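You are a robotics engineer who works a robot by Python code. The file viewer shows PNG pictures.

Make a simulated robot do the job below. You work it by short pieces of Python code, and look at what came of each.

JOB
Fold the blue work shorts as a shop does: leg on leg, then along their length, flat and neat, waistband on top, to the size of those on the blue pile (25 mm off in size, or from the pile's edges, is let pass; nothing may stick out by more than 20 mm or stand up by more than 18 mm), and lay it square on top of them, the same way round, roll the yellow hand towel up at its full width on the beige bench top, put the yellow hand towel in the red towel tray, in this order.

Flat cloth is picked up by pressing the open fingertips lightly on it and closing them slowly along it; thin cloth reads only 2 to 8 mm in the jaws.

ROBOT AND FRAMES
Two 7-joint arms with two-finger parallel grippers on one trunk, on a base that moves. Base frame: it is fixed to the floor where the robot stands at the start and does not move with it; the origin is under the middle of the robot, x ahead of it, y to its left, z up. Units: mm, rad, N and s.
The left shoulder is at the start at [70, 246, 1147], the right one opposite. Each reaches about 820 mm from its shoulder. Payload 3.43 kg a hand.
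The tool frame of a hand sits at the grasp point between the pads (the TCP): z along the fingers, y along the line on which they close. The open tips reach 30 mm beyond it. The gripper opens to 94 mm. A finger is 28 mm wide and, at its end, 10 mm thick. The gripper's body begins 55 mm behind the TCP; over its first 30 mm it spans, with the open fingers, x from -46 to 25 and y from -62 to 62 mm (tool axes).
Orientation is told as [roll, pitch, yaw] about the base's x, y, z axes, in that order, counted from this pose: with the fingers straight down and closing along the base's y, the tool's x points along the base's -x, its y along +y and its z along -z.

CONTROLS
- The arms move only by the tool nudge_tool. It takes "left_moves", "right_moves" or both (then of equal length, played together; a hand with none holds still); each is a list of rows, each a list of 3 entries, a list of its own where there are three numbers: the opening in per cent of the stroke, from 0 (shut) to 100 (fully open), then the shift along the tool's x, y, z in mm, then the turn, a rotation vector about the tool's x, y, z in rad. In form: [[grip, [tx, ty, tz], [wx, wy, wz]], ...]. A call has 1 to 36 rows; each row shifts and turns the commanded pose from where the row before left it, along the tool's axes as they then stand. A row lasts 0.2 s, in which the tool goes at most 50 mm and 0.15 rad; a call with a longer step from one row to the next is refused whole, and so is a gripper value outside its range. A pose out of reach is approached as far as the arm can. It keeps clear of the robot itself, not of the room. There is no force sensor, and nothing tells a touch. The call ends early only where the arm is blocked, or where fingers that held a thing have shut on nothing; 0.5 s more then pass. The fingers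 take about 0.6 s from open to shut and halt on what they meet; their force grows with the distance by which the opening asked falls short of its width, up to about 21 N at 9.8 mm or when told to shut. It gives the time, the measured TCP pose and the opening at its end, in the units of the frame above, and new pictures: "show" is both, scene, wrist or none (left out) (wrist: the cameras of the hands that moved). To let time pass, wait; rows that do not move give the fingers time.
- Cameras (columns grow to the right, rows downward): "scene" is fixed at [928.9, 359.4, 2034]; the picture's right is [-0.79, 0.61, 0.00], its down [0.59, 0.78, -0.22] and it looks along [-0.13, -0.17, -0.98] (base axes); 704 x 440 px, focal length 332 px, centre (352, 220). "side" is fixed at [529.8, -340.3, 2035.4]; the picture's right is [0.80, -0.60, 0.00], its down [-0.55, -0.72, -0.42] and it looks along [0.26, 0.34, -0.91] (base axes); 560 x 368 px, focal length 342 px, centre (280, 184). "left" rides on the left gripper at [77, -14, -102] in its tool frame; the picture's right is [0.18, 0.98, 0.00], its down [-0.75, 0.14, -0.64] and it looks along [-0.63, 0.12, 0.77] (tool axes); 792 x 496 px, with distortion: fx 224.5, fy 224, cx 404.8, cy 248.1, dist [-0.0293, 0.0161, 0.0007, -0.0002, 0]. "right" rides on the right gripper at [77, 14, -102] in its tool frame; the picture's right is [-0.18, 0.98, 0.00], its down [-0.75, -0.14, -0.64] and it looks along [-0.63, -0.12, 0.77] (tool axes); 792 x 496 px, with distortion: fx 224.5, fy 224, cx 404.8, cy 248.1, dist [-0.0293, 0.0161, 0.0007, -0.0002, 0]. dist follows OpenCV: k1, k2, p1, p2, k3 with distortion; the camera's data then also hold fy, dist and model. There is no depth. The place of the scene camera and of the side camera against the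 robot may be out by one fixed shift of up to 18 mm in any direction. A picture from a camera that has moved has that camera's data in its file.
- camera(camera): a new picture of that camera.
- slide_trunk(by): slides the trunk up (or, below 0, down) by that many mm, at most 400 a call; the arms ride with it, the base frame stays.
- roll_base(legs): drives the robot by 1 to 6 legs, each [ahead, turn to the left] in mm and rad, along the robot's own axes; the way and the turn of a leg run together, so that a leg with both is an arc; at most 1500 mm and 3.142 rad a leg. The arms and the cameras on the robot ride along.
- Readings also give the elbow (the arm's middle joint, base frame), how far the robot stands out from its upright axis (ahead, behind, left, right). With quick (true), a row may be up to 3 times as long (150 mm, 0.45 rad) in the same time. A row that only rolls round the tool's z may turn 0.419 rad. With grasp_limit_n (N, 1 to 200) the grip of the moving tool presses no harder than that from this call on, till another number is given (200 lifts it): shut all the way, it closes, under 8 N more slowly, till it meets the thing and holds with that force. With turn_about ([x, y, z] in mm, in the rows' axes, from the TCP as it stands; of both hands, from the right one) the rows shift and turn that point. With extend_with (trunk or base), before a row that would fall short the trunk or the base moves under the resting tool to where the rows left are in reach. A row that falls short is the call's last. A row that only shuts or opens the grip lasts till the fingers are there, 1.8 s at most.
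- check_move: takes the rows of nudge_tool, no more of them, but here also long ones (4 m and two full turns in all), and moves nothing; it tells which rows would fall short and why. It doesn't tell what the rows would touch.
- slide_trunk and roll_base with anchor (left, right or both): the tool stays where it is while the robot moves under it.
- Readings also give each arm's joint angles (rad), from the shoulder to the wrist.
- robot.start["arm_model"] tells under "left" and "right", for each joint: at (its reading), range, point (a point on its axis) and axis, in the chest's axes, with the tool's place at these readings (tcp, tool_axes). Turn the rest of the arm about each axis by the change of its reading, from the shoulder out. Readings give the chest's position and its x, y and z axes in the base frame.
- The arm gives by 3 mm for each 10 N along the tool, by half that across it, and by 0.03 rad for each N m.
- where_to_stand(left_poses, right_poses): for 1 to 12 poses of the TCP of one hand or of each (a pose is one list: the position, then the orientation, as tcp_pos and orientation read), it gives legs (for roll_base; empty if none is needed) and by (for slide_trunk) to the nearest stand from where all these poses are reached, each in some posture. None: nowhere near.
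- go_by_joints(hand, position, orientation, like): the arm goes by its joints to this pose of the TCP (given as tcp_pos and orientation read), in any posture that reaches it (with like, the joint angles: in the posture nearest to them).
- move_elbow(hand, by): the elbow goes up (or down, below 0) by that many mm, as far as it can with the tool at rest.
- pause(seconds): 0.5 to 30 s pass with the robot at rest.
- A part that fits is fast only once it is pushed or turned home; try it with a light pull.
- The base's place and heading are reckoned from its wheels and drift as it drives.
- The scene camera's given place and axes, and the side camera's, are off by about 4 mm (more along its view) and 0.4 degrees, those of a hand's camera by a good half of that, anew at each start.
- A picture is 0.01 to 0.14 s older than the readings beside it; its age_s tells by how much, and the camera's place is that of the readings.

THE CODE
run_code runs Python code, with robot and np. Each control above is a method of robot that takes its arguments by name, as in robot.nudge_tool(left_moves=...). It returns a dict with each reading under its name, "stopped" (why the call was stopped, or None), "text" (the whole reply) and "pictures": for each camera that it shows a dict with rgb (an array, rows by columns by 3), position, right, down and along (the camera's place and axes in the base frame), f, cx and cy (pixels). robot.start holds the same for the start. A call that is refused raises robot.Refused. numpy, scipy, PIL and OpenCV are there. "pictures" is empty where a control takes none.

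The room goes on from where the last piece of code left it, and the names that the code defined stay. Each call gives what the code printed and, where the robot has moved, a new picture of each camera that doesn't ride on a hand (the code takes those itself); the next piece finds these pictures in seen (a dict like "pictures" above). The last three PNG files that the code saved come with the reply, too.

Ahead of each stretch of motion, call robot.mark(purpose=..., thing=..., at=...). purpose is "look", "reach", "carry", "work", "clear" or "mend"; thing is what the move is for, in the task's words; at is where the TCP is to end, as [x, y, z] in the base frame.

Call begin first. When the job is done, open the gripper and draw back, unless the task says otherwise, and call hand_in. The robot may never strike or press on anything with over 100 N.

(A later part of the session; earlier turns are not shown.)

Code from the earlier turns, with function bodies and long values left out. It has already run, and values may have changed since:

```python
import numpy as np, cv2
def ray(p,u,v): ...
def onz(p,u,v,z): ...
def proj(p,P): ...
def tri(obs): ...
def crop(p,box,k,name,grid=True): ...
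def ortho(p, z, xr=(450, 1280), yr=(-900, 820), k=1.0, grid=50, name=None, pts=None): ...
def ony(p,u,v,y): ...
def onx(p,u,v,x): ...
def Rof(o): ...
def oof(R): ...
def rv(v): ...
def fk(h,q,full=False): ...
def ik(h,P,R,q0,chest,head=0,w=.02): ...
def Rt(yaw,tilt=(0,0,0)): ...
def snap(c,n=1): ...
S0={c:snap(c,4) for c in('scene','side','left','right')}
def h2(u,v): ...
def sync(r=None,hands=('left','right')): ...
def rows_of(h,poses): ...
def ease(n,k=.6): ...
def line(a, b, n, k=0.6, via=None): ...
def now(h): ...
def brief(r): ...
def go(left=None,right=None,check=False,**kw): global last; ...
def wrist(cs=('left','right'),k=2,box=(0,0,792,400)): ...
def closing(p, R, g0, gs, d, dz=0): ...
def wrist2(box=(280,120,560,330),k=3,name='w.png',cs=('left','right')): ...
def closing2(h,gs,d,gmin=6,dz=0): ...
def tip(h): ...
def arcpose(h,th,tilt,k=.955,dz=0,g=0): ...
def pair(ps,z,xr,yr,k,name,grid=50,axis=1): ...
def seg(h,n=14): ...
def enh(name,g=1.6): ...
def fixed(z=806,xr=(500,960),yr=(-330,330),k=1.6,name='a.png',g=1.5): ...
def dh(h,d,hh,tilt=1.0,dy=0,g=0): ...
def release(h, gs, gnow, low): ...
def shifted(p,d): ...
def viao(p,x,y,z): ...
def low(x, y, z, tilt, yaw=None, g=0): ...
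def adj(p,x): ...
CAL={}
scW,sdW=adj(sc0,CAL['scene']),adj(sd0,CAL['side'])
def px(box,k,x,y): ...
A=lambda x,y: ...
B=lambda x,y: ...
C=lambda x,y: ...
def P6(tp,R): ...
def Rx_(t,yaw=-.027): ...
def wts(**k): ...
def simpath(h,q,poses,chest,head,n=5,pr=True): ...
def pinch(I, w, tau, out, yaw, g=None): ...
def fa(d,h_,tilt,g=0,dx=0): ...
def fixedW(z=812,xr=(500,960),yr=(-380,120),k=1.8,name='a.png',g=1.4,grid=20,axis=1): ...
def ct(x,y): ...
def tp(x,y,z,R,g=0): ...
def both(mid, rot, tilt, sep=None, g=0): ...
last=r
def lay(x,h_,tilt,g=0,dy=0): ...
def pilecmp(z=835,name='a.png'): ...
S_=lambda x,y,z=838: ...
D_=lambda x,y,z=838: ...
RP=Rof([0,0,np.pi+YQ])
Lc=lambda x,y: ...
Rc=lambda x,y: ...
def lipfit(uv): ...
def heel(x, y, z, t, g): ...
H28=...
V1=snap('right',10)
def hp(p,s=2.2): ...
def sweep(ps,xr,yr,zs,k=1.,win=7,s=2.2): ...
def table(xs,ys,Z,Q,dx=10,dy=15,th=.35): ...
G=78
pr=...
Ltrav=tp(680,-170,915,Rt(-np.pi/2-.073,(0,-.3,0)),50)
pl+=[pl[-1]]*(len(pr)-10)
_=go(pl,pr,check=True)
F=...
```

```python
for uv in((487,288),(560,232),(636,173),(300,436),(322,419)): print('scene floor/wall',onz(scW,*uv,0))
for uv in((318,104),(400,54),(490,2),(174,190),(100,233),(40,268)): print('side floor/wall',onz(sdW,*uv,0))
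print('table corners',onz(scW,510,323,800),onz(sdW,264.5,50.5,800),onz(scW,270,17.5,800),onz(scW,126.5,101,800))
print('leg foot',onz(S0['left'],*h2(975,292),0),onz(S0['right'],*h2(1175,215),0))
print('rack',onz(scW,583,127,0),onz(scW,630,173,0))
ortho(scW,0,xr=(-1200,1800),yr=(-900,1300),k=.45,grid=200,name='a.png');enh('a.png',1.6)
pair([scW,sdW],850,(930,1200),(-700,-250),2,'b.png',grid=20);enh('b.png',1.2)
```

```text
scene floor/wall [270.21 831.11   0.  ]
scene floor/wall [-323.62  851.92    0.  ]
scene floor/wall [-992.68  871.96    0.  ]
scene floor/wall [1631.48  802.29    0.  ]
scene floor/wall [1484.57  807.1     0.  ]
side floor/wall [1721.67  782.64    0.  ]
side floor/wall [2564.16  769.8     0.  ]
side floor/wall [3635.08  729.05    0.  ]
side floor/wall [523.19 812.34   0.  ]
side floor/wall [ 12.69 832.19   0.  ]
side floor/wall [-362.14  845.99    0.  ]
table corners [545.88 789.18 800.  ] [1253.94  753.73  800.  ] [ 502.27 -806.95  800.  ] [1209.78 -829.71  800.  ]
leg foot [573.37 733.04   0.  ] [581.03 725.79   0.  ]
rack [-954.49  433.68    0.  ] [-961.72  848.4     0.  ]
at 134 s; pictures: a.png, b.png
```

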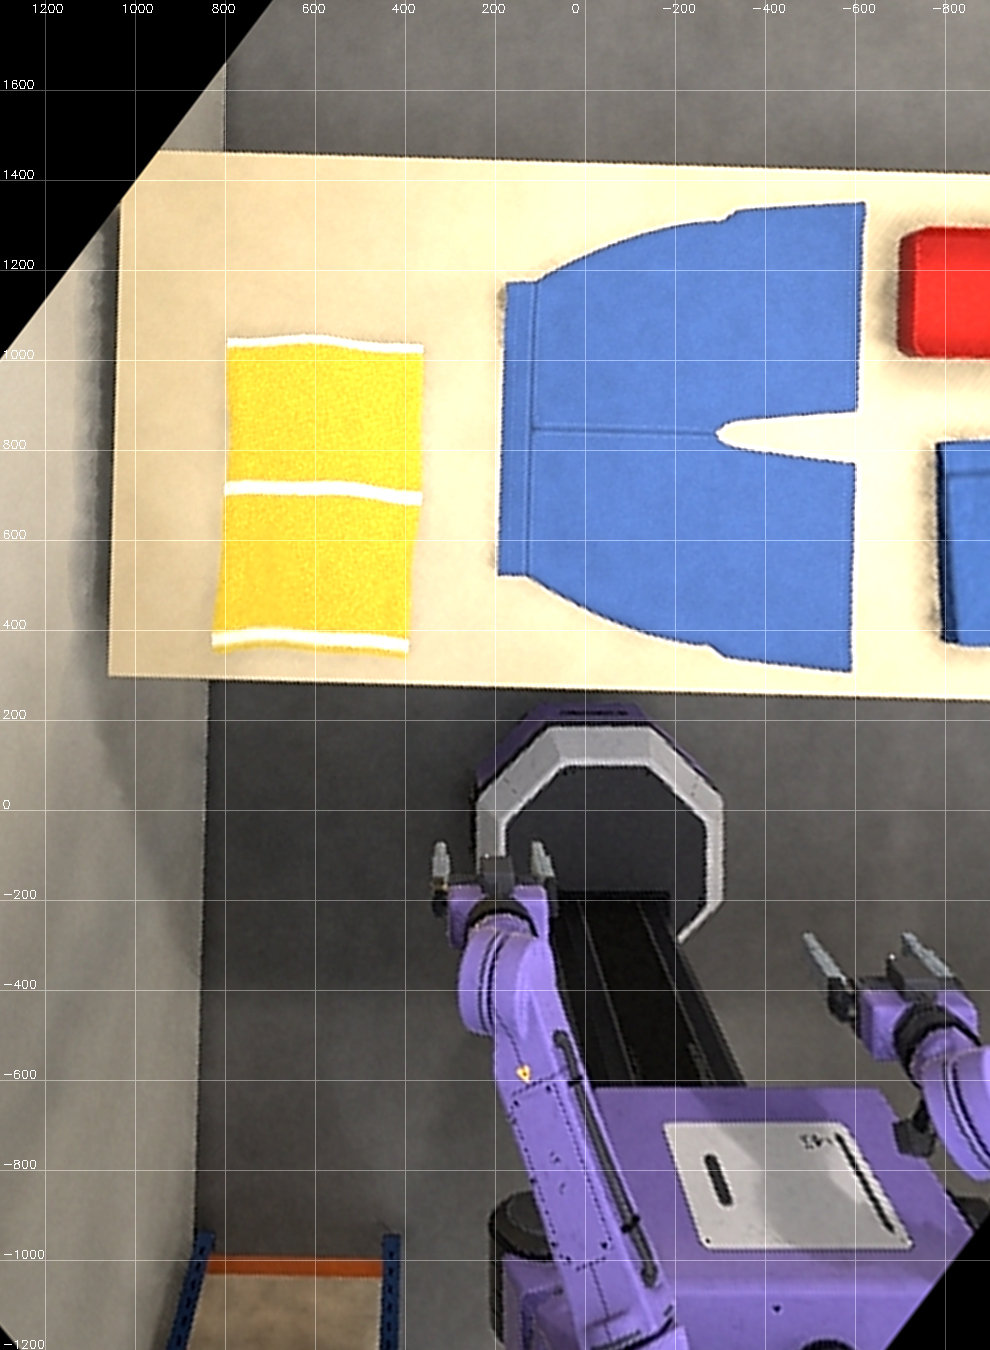

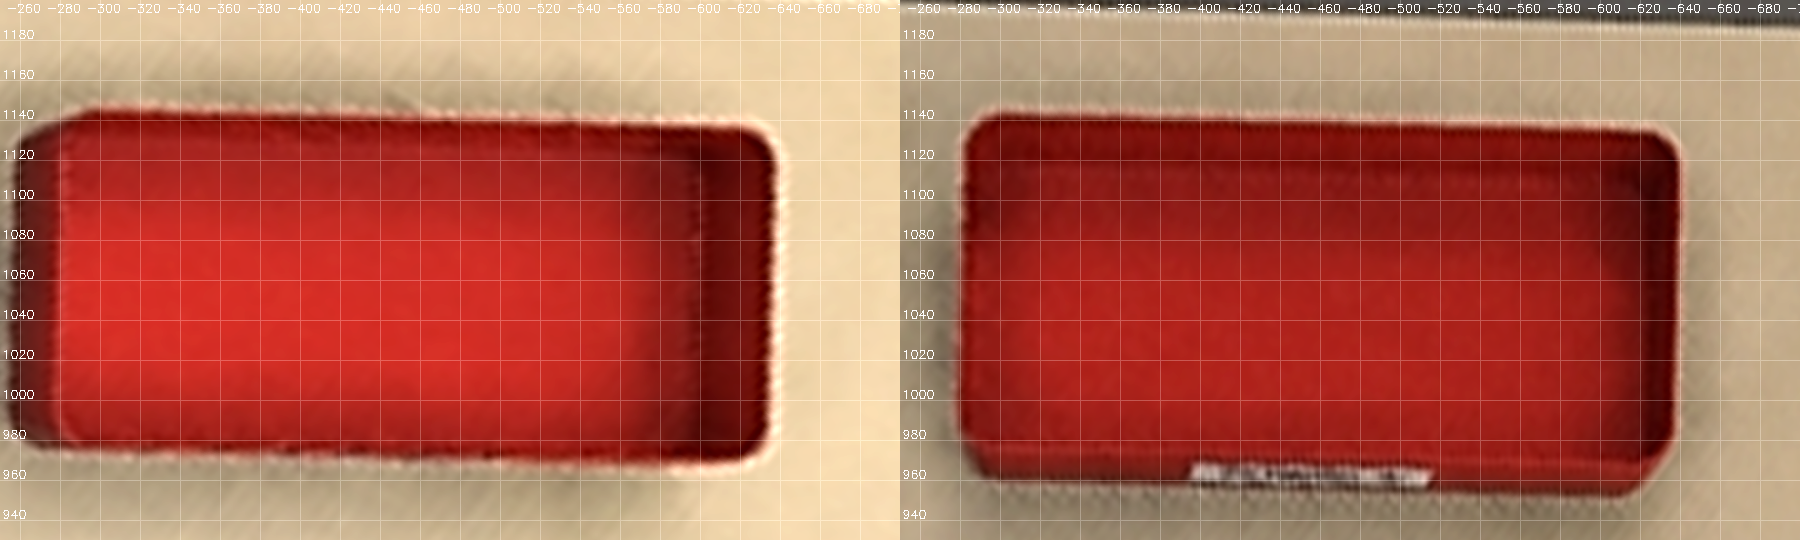

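```python
import inspect
from PIL import Image
p=snap('scene',4); Image.fromarray(np.uint8(p['rgb'])).resize((1408,880),Image.LANCZOS).save('a.png')
p=snap('side',4); Image.fromarray(np.uint8(p['rgb'])).resize((1400,920),Image.LANCZOS).save('b.png')
```

```text
at 134 s; pictures: a.png, b.png
```

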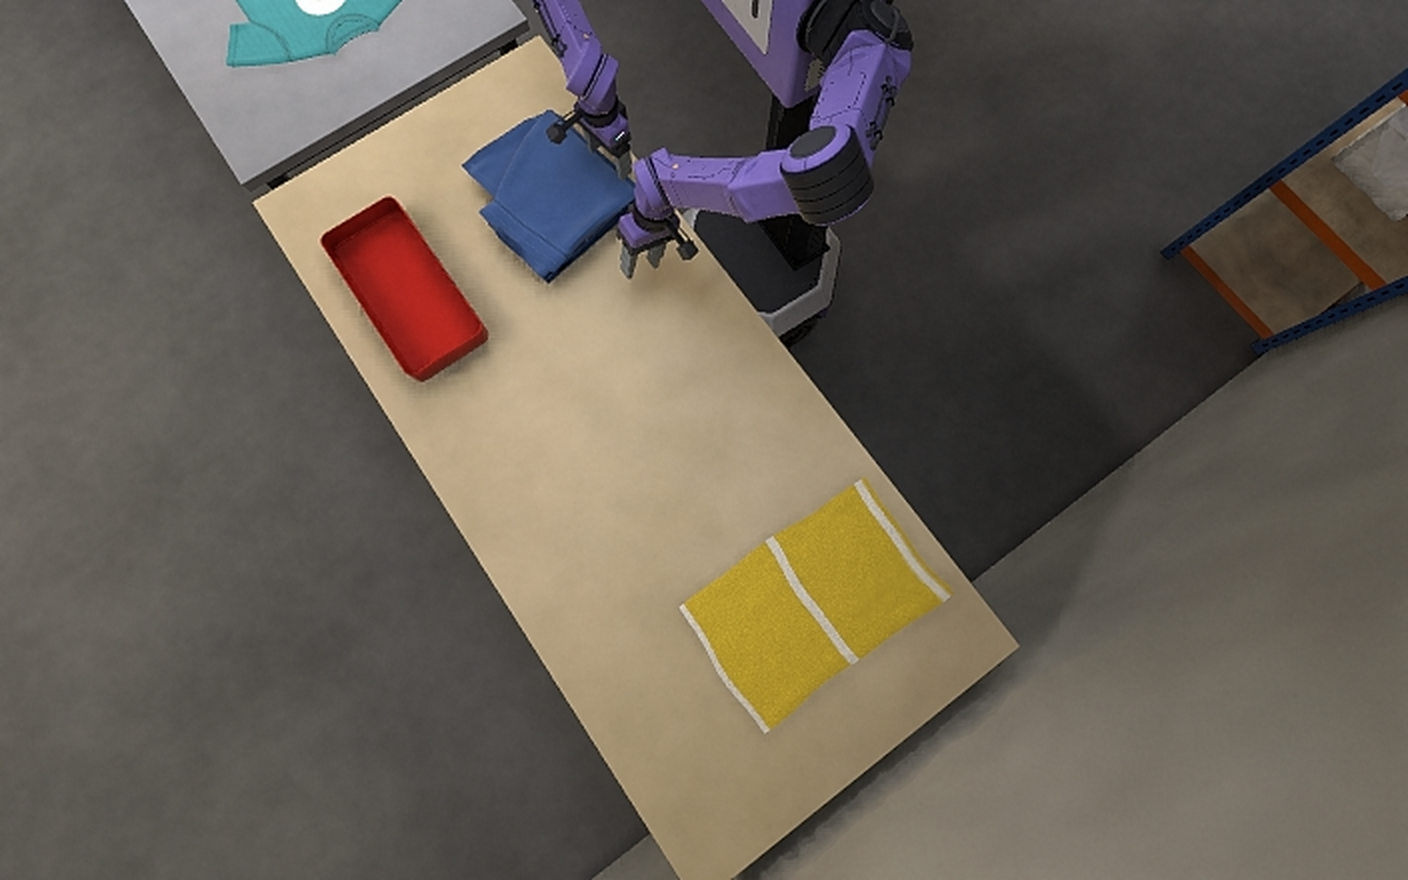

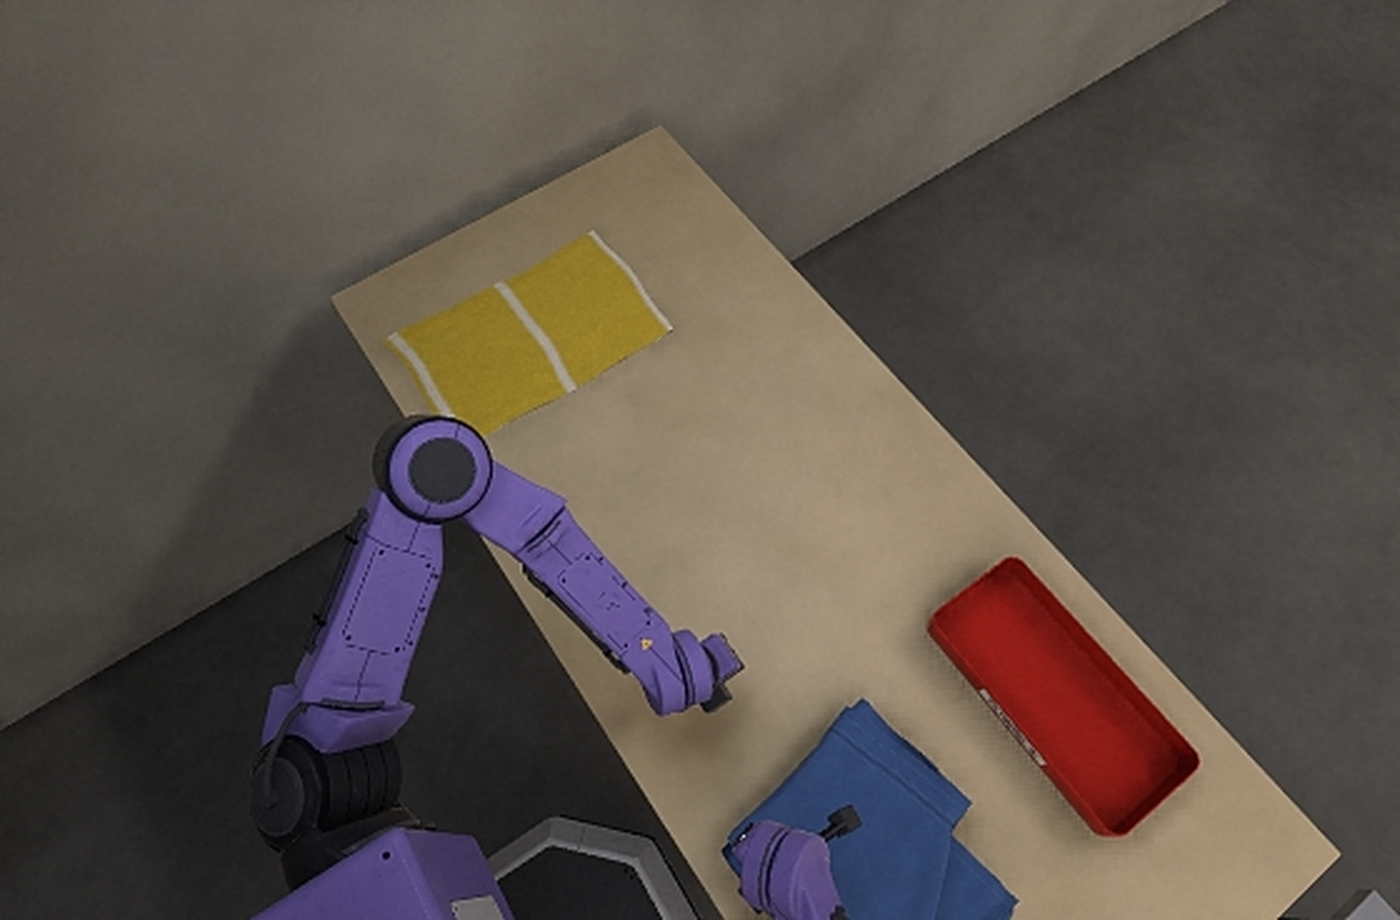

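```python
F={c:adj(snap(c,6),CAL[c]) for c in('scene','side')}
pair([scW,F['scene'],sdW,F['side']],843,(500,920),(-680,-240),1.0,'a.png',grid=50)
pair([F['scene'],F['side']],802,(500,1100),(280,760),1.6,'b.png',grid=20)
print(last['text'])
```

```text
time_s: 134.1
left_tcp_pos: [671.2, -169.7, 943.8]
left_orientation: [0.302, 0.023, -1.641]
left_width: 46.3
left_joint angles: [2.1, 0.696, 0.602, 2.18, -1.696, -0.969, 0.23]
left_elbow: [529.0, 71.0, 1344.0]
right_tcp_pos: [590.2, -389.7, 935.0]
right_orientation: [0.002, 0.002, -3.012]
right_width: 73.2
right_joint angles: [0.96, 0.499, 1.791, 1.99, 0.33, 2.094, 0.483]
right_elbow: [484.0, -707.0, 1099.0]
left joints allow a turn about the tool's z of: [4.538, -2.793]
right joints allow a turn about the tool's z of: [3.491, -4.014]
trunk travel left (down, up): [-826.0, 14.0]
robot x, y, heading: [215.9, -326.7, -0.073]
stands out: [480.0, 270.0, 500.0, 420.0]
chest position: [217.2, -327.5, 1247.2]
chest axes: [[0.9975, -0.0704, -0.0002], [0.0704, 0.9975, 0.0], [0.0002, 0.0, 1.0]]
at 134 s; pictures: a.png, b.png
```

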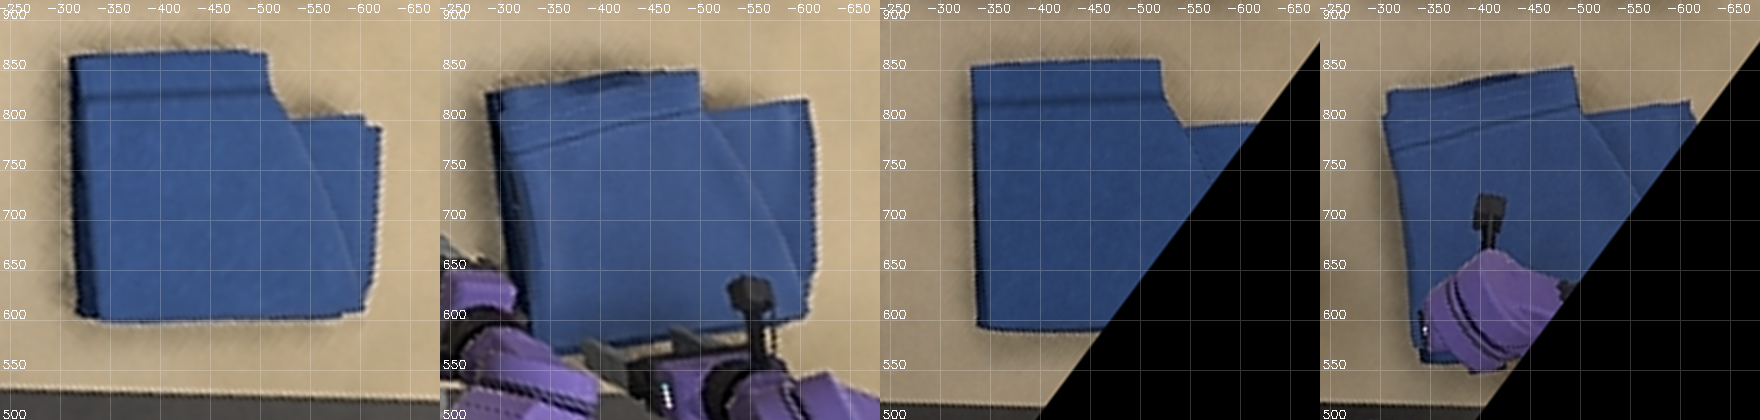

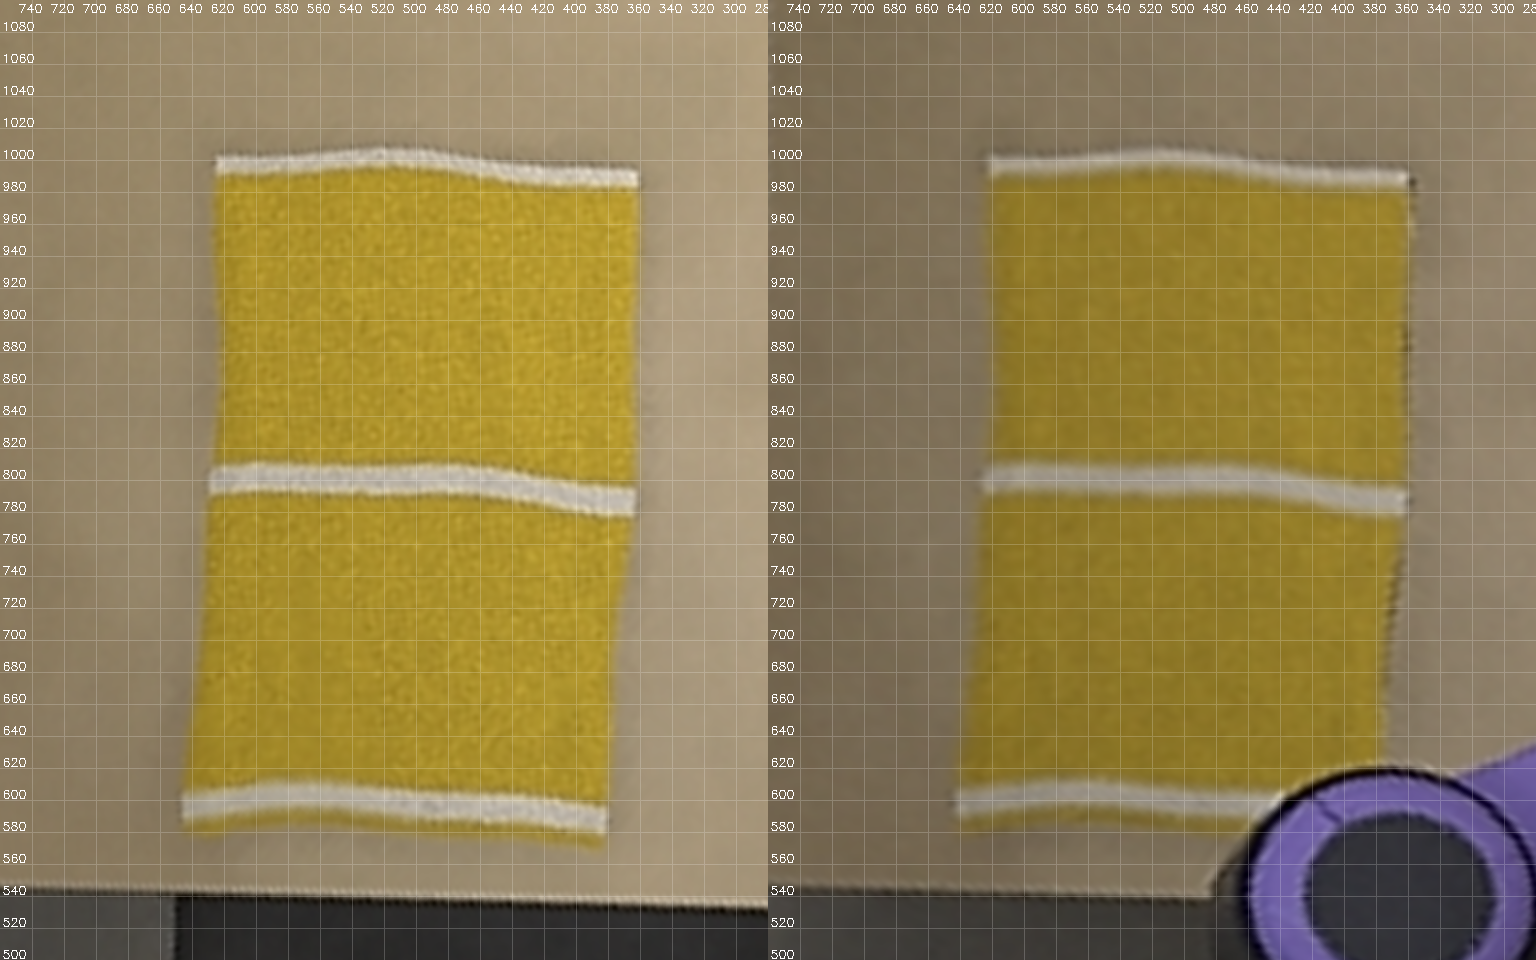

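```python
import time,copy
class S2:
    # cross-section model of a towel and one gripper; rolling direction +s; tilt>0: wrist leans toward +s
    def __init__(s,P,L=425,N=44):
        s.P=P;B=len(P);s.B=B;s.N=N;s.ds=L/(N-1);g=lambda k:np.array([p[k] for p in P],float)
        s.h=g('h');s.mb=g('mb');s.mc=g('mc');s.mf=g('mf')
        k=9810/s.ds*g('Lb')**3/s.ds;s.ke=(k*(1-g('pl')))[:,None];s.kp=(k*g('pl'))[:,None];s.ty=g('ty')[:,None];s.kd=k[:,None]*.004
        s.x=(np.arange(N)*s.ds)[None]+1j*s.h[:,None]/2;s.v=np.zeros((B,N),complex);s.tp=np.zeros((B,N-2))
        s.ub=np.zeros((B,N));s.U=np.zeros((B,N,N-1));s.UF=np.zeros((2,B,(N-1)*3+1))
        s.g=np.tile([0,150,0,50.],(B,1));s.frames=[];s.pi=None
        s.si=np.minimum(np.arange((N-1)*3+1)//3,N-2);s.sw=np.arange((N-1)*3+1)/3-s.si
    def pairs(s):
        if s.pi is not None:
            s.U[:]=0;s.U[s.pb,s.pi,s.pj]=s.pu
        m=(s.x[:,1:]+s.x[:,:-1])/2;D=np.abs(s.x[:,:,None]-m[:,None,:]);i=np.arange(s.N)[:,None];j=np.arange(s.N-1)[None]
        s.pb,s.pi,s.pj=np.nonzero((D<s.ds*.55+s.h[:,None,None]+3)&((j>i+0)|(j<i-1))[None]);s.pu=s.U[s.pb,s.pi,s.pj]
        s.I=s.pb*s.N+s.pi;s.J=s.pb*s.N+s.pj;s.ph=s.h[s.pb];s.pm=s.mc[s.pb]
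    def move(s,G,T,dt=2e-4):
        G=np.broadcast_to(np.array(G,float),(s.B,4));n=max(1,int(T/dt));dg=(G-s.g)/n;B,N=s.B,s.N;K=3e6;C=500.;M=B*N
        for it in range(n):
            if it%25==0:s.pairs()
            s.g=s.g+dg;x=s.x;v=s.v
            e=x[:,1:]-x[:,:-1];l=np.abs(e);t=e/l;dv=(v[:,1:]-v[:,:-1])*t.conj()
            th=np.angle(t[:,1:]*t[:,:-1].conj());w=dv.imag/l
            s.tp=np.clip(s.tp,th-s.ty,th+s.ty);Mo=s.ke*th+s.kp*(th-s.tp)+s.kd*(w[:,1:]-w[:,:-1])
            Q=np.zeros((B,N-1));Q[:,1:]+=Mo;Q[:,:-1]-=Mo
            fe=t*(K*(l-s.ds)+C*dv.real+1j*Q/l);F=-9810j-8*v;F[:,:-1]+=fe;F[:,1:]-=fe
            pen=s.h[:,None]/2-x.imag;fn=np.maximum(K*pen-C*v.imag,0)*(pen>0);lim=s.mb[:,None]*fn
            s.ub=np.clip(s.ub+v.real*dt*K*.3,-lim,lim);F+=1j*fn-np.clip(s.ub+C*.3*v.real,-lim,lim)
            if len(s.I):
                xf=x.ravel();vf=v.ravel();a=xf[s.J];ee=xf[s.J+1]-a;p=xf[s.I]-a;u=np.clip((p/ee).real,0,1);d=p-u*ee;dl=np.abs(d)+1e-9;nn=d/dl
                vr=(vf[s.I]-vf[s.J]*(1-u)-vf[s.J+1]*u)*nn.conj();pen=s.ph-dl;fn=np.maximum(K*.5*pen-C*.3*vr.real,0)*(pen>0);lim=s.pm*fn
                s.pu=np.clip(s.pu+vr.imag*dt*K*.15,-lim,lim);f=nn*(fn-1j*np.clip(s.pu+C*.15*vr.imag,-lim,lim))
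                ii=np.r_[s.I,s.J,s.J+1];ff=np.r_[f,-f*(1-u),-f*u];F+=(np.bincount(ii,ff.real,M)+1j*np.bincount(ii,ff.imag,M)).reshape(B,N)
            rot=np.exp(-1j*s.g[:,2:3]);c=s.g[:,0:1]+1j*s.g[:,1:2]
            xs=x[:,s.si]+e[:,s.si]*s.sw;q=(xs-c)*rot.conj()
            for k,sg in enumerate((-1,1)):
                qx=q.real-sg*(s.g[:,3:4]/2+5);qy=q.imag-42
                b,j=np.nonzero((np.abs(qx)<8)&(np.abs(qy)<45))
                old=s.UF[k][b,j];s.UF[k][:]=0
                if len(b)==0:continue
                qx=qx[b,j];qy=qy[b,j];ax=np.abs(qx)-4;ay=np.abs(qy)-41;o=np.maximum(ax,0)*np.sign(qx)+1j*np.maximum(ay,0)*np.sign(qy);ol=np.abs(o)
                nl=np.where(ol>0,o/(ol+1e-12),np.where(ax>ay,np.sign(qx),1j*np.sign(qy)));pen=s.h[b]/2-(ol+np.minimum(np.maximum(ax,ay),0)-1);nn=nl*rot[b,0]
                i0=s.si[j];u=s.sw[j];vg=(dg[b,0]+1j*dg[b,1]-1j*dg[b,2]*(xs[b,j]-c[b,0])+sg*dg[b,3]/2*rot[b,0])/dt
                vr=(v[b,i0]*(1-u)+v[b,i0+1]*u-vg)*nn.conj();fn=np.maximum(K*.5*pen-C*.3*vr.real,0)*(pen>0);lim=s.mf[b]*fn
                uu=np.clip(old+vr.imag*dt*K*.2,-lim,lim);s.UF[k][b,j]=uu;f=nn*(fn-1j*np.clip(uu+C*.15*vr.imag,-lim,lim))
                ii=np.r_[b*N+i0,b*N+i0+1];ff=np.r_[f*(1-u),f*u];F+=(np.bincount(ii,ff.real,M)+1j*np.bincount(ii,ff.imag,M)).reshape(B,N)
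            s.v=v+F*dt;s.x=x+s.v*dt
        s.g=G.copy()
    def shot(s): s.frames.append((s.x.copy(),s.g.copy()))
    def turns(s):
        t=np.diff(s.x,axis=1);return np.round(np.angle(t[:,1:]/t[:,:-1]).sum(1)/2/np.pi,2)
    def draw(s,name,x0=-25,W=130,H=62,k=1.5,fr=None,follow=False):
        rows=[]
        for x,g in (fr or s.frames):
            row=[]
            for b in range(s.B):
                if follow:x0=x[b].real.min()-30
                im=np.full((int(H*k),int(W*k),3),255,np.uint8);f=lambda z:np.int32(np.c_[(z.real-x0)*k,(H-3-z.imag)*k]*16)
                cv2.polylines(im,[f(np.array([x0,x0+W])+0j)],False,(150,150,150),1,16,4)
                for sg in(-1,1):
                    q=np.array([0,10,10+85j,85j]);q=sg*(q.real+g[b,3]/2)+1j*q.imag;cv2.fillPoly(im,[f(q*np.exp(-1j*g[b,2])+g[b,0]+1j*g[b,1])],(130,130,200),16,4)
                cv2.polylines(im,[f(x[b])],False,(190,130,0),2,16,4);cv2.circle(im,tuple(int(a) for a in f(x[b,:1])[0]//16),2,(255,0,0),-1);im[:,0]=0
                cv2.putText(im,str(int(x0)),(2,10),0,.3,(0,0,0),1);row.append(im)
            rows.append(np.hstack(row))
        Image.fromarray(np.vstack(rows)).save(name)
def Gi(s_,z,tau,w):   # gripper state from the leading (inner) finger's pad tip
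    s_,z,tau,w=np.broadcast_arrays(*[np.array(a,float) for a in(s_,z,tau,w)])
    return np.stack([s_-w/2*np.cos(tau),z+w/2*np.sin(tau),tau,w],-1)
PS=[dict(h=h,Lb=Lb,pl=pl,ty=ty,mb=mb,mc=mc,mf=1.0) for h,Lb,pl,ty,mb,mc in
 [(3,12,0,1,.4,.6),(3,16,0,1,.4,.6),(3,22,0,1,.4,.6),(3,16,.7,.2,.4,.6),(3,22,.7,.2,.4,.6),(3,16,1,.5,.4,.6),(2,16,.7,.2,.7,.5),(4,20,.7,.2,.5,.9)]]
t0=time.time();m=S2(PS);h=m.h
m.g=Gi(22,h+3,0,40);m.move(Gi(22,h-.2,0,40),.1);m.shot()
for w in(25,15,8):m.move(Gi(22,h-.2,0,w),.25);m.shot()
print(time.time()-t0);m.draw('a.png')
```

```text
1.8119633197784424
at 134 s; pictures: a.png
```

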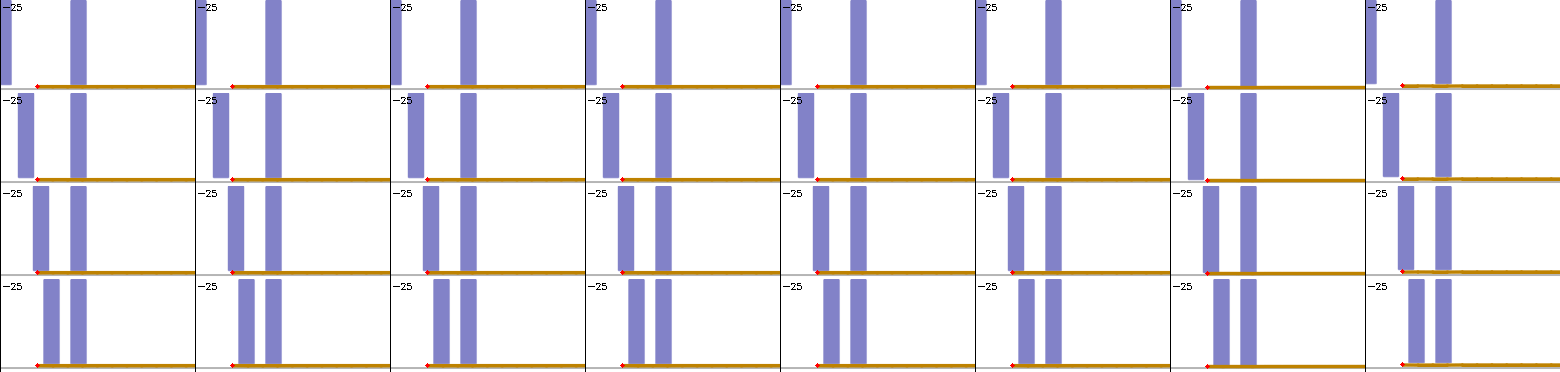

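```python
def first(d,lift):
    m=S2(PS);h=m.h;m.x=m.x+1j*.3*np.sin(np.arange(m.N)*.9)[None]**2
    tau=lambda w,zo:np.arcsin((zo-h+.2)/w)
    w=d+6;m.g=Gi(d,h+3,tau(w,0),w);m.move(Gi(d,h-.2,tau(w,0),w),.1)
    m.move(Gi(d,h-.2,tau(d-4,0),d-4),.2);m.shot()
    for w,t in lift:
        m.move(Gi(d,h-.2+10*np.sin(max(t,0)),t,w),.25);m.shot()
    return m
m=first(25,[(17,-.1),(10,-.1),(5,0)]);f=m.frames
m=first(25,[(19,.3),(12,.5),(4,.6)]);f+=m.frames
m.draw('a.png',fr=f)
```

```text
at 134 s; pictures: a.png
```

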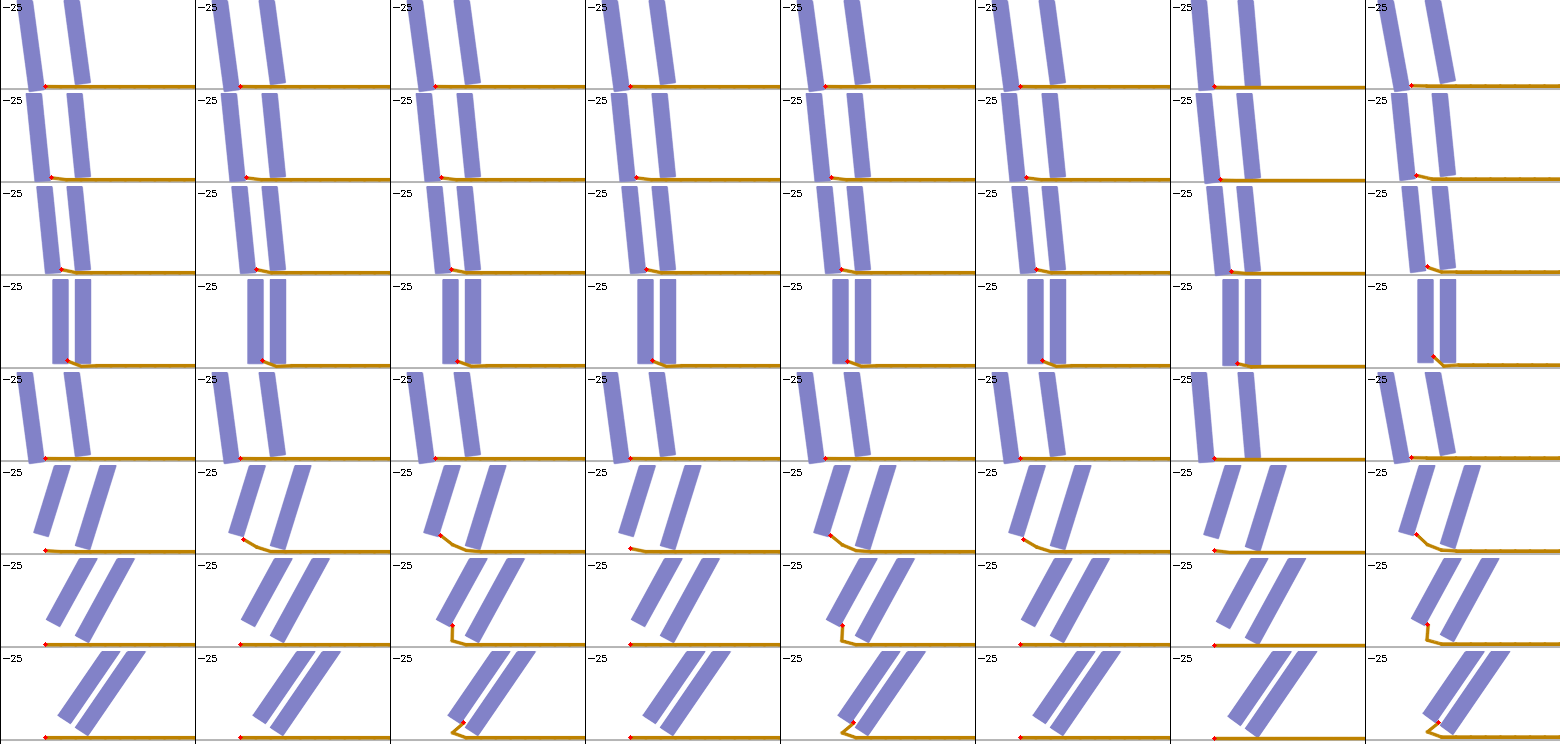

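```python
def held(angles,P=PS):
    m=S2(P);a=np.zeros(m.N-1);a[:len(angles)]=angles;x=np.r_[0,np.cumsum(np.exp(1j*a))*m.ds];x=x-x[-1]+425
    m.x=x[None]+1j*m.h[:,None]/2;return m
def Gc(s_,z,tau,w):
    return np.stack(np.broadcast_arrays(*[np.array(a,float) for a in(s_,z,tau,w)]),-1)
def tuck(ridge,se,tau,ze=0):
    if ridge:
        m=held([1.57,1.25,-1.57,-1.57]);c=(m.x[0,0].real+m.x[0,4].real)/2;w=2*m.h-.3
        m=held([1.57,1.57,0,-1.57,-1.57]);c=(m.x[0,0].real+m.x[0,4].real)/2;m.g=Gc(c,m.h+2,0,10+m.h);m.move(Gc(c,m.h+2,0,w+2),.2)
        w=w+1
    else:
        m=held([-1.57,-1.57]);c=m.x[0,0].real;w=m.h-.3;m.g=Gc(c,m.h+3,0,w)
    m.move(m.g,.05);m.shot()
    m.move(Gc(c+se*.35,m.h+14,tau*.5,w),.3);m.shot()
    m.move(Gi(c+se,m.h+10*np.sin(tau)+ze,tau,w),.4);m.shot()
    m.move(Gi(c+se,m.h+10*np.sin(tau)+ze,tau,20),.2);m.shot()
    m.move(Gi(c+se+25,m.h+10*np.sin(tau)+ze+8,tau,20),.3);m.move(m.g,.3);m.shot()
    return m
m1=tuck(0,20,.9);m2=tuck(1,25,.9)
m1.draw('a.png',fr=m1.frames+m2.frames,x0=0)
```

```text
at 134 s; pictures: a.png
```

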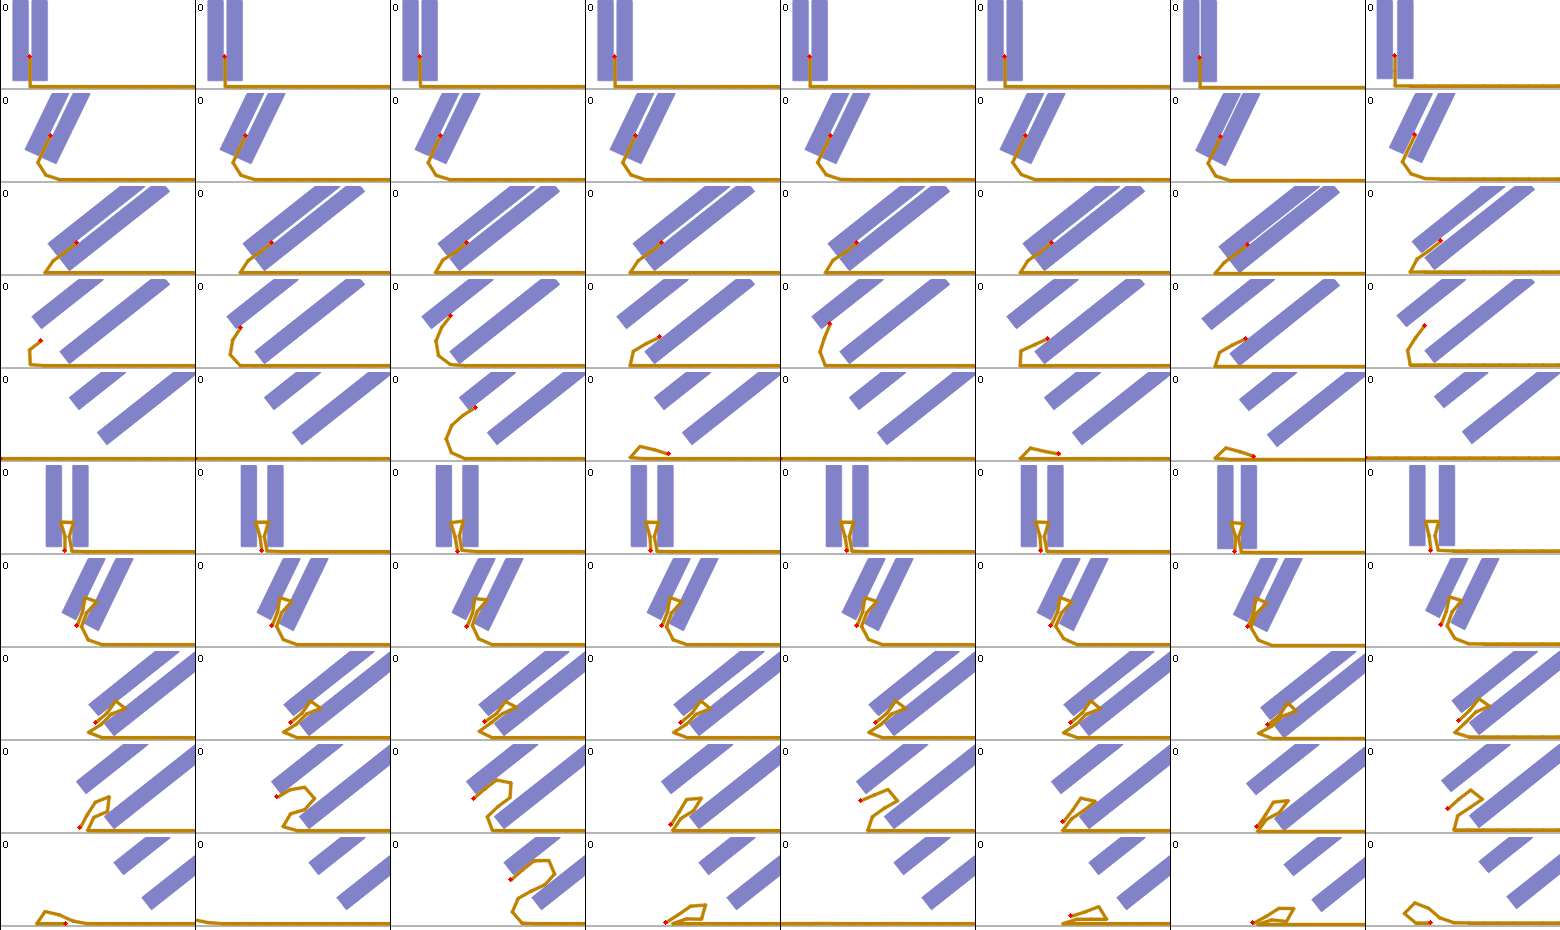

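```python
PS=[dict(h=h,Lb=Lb,pl=pl,ty=ty,mb=mb,mc=mc,mf=mf) for h,Lb,pl,ty,mb,mc,mf in
 [(3,11,0,1,.4,.6,1),(3,13,0,1,.6,.4,.6),(3,16,.7,.2,.4,.6,1),(3,20,.8,.15,.4,.6,1),(3,16,1,.5,.4,.9,1),(2,16,.7,.2,.7,.5,1),(4,18,.7,.2,.5,.9,1.2),(3,16,.7,.2,.3,.5,.5)]]
def flap(n=4,P=None):
    m=held([-3.3]*n+[-2.6,-1.57,-.2],P or PS);t=np.diff(m.x,axis=1);m.x=m.x.real+1j*np.maximum(m.x.imag,m.h[:,None]/2)
    m.move(m.g,.5);m.shot();return m
def meas(m):
    out=[]
    for b in range(m.B):
        x=m.x[b];up=np.nonzero(x.imag>m.h[b]*1.1)[0];k=up.max() if len(up) else 1;r=x[:k+1]
        out.append((x.real.min()-m.h[b]/2,r.real.max()+m.h[b]/2,r.imag.max()+m.h[b]/2,m.N-1-k))
    return np.array(out).T
def nl(m):
    # layers through the bundle
    r,f,top,k=meas(m);return np.ceil(np.abs(m.turns())*2)+1
def pturn(m,tau=.9,shots=True,sq=1.3,fw=12):
    r,f,top,k=meas(m);h=m.h;w=f-r+14;s=f+3;t0=-np.arcsin(h/w)
    m.g=Gi(s,top+8,t0,w);m.move(Gi(s,h-.3,t0,w),.15)
    wn=nl(m)*h*sq
    m.move(Gi(s,h-.3,-np.arcsin(np.minimum(h/wn,.15)),wn),.6)
    if shots:m.shot()
    m.move(Gi(s+fw*.4,h+6,tau/2,wn),.25);m.move(Gi(s+fw,h+10*np.sin(tau),tau,wn),.25)
    if shots:m.shot()
    m.move(Gi(s+fw,h+10*np.sin(tau),tau,wn+12),.15);m.move(Gi(s+fw+30,h+10*np.sin(tau)+15,tau,wn+12),.3);m.move(Gi(s+fw+50,60,tau,wn+12),.2);m.move(m.g,.1);m.shot()
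m=flap(3)
for i in range(3):pturn(m);print(m.turns(),meas(m)[0].round())
m.draw('a.png',follow=True)
```

```text
[0.51 0.52 0.58 0.56 0.99 1.   0.57 0.59] [73. 55. 65. 68. 93. 90. 65. 64.]
[ 0.56 -0.    0.58  0.64  0.7   0.58  0.61  0.6 ] [ 90.  51.  78.  84. 123.  91.  80.  77.]
[0.   0.   0.61 0.65 0.32 0.59 0.62 0.6 ] [ 79.  62.  93.  95. 131. 109.  90.  87.]
at 134 s; pictures: a.png
```

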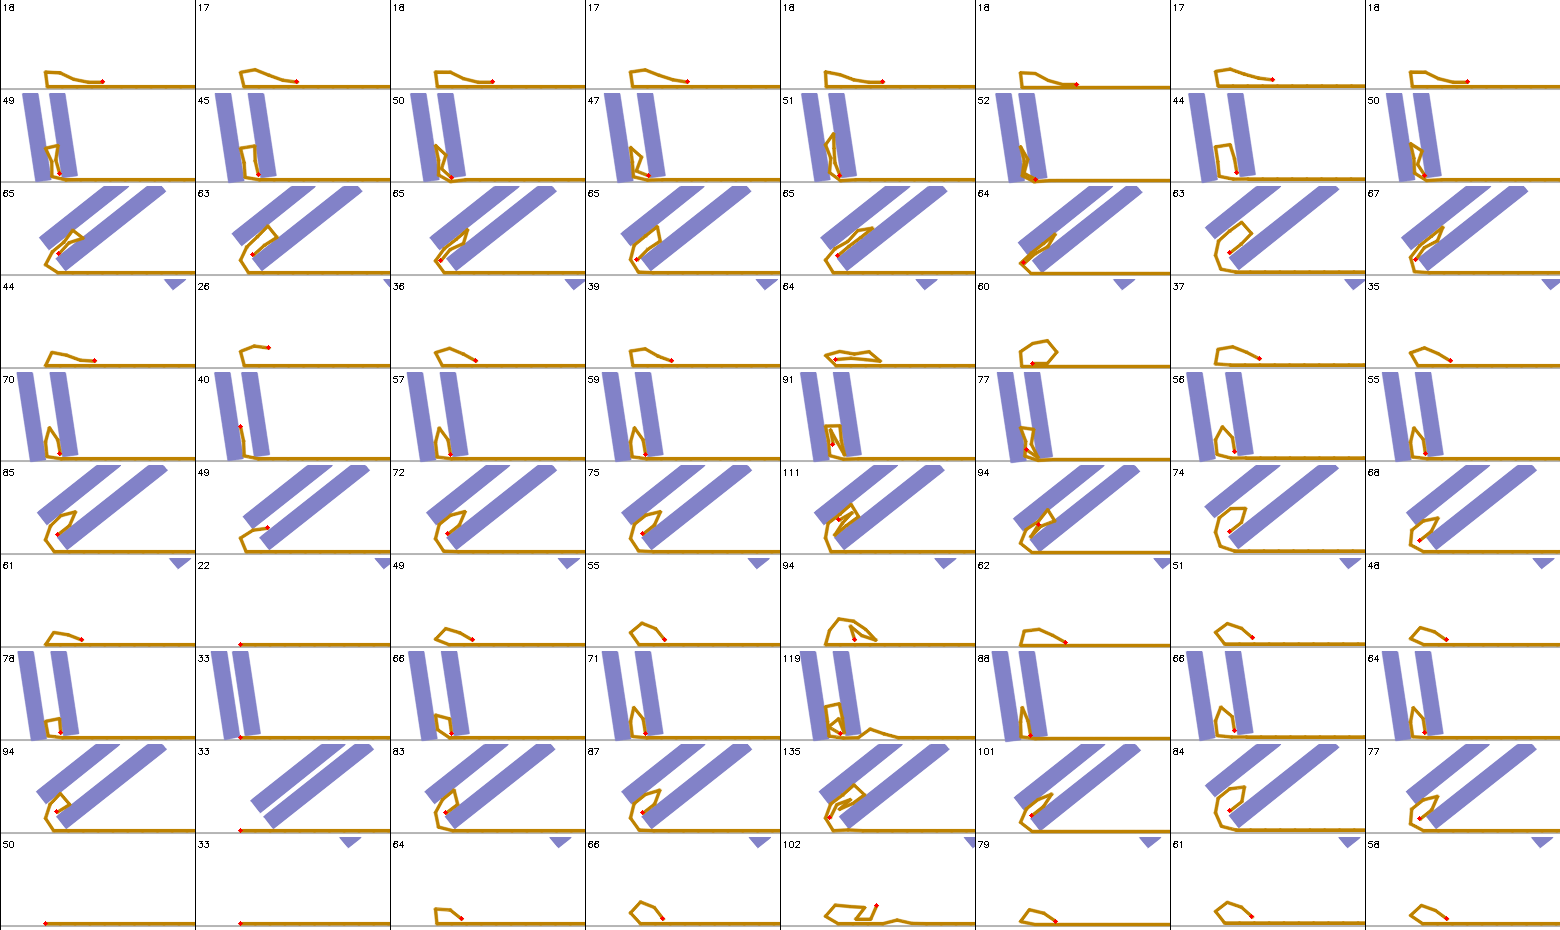

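```python
def Gl(s_,z,tau):   # shut fingers, from the lowest corner
    s_,z,tau=np.broadcast_arrays(*[np.array(a,float) for a in(s_,z,tau)]);sg=np.sign(tau)
    return np.stack([s_-sg*10*np.cos(tau),z+10*np.abs(np.sin(tau)),tau,0*tau],-1)
def rake(m,tau=.9,D=70,z0=1,c=.75,shots=True,n=4):
    r,f,top,k=meas(m);h=m.h;s0=r-top*.35*np.tan(tau)-6
    m.g=Gl(s0-25,z0+2,tau);m.move(Gl(s0,z0,tau),.2)
    for i in range(1,n+1):
        u=i/n;m.move(Gl(s0+D*u,z0+(c*top-z0)*min(1,u*1.5),tau),.25)
        if shots and i<n:m.shot()
    m.move(Gl(s0+D+5,top+15,tau),.2);m.move(m.g,.15);m.shot()
m=flap(3)
for i in range(3):rake(m,n=3);print(m.turns(),meas(m)[0].round(),m.x[:,-1].real.round())
m.draw('a.png',follow=True)
```

```text
[0.5 0.5 0.5 0.5 0.5 0.5 0.5 0.5] [ 83.  59.  85.  81. 101.  69.  90.  48.] [450. 425. 452. 438. 478. 436. 437. 425.]
[0.5 0.5 0.5 0.5 0.5 0.5 0.5 0.5] [109.  64. 111. 119. 151. 103. 142.  75.] [469. 425. 473. 456. 516. 460. 481. 442.]
[0.5 0.5 0.5 0.5 0.5 0.5 0.5 0.5] [154.  73. 157. 160. 195. 140. 176.  82.] [496. 425. 494. 478. 537. 487. 488. 447.]
at 134 s; pictures: a.png
```

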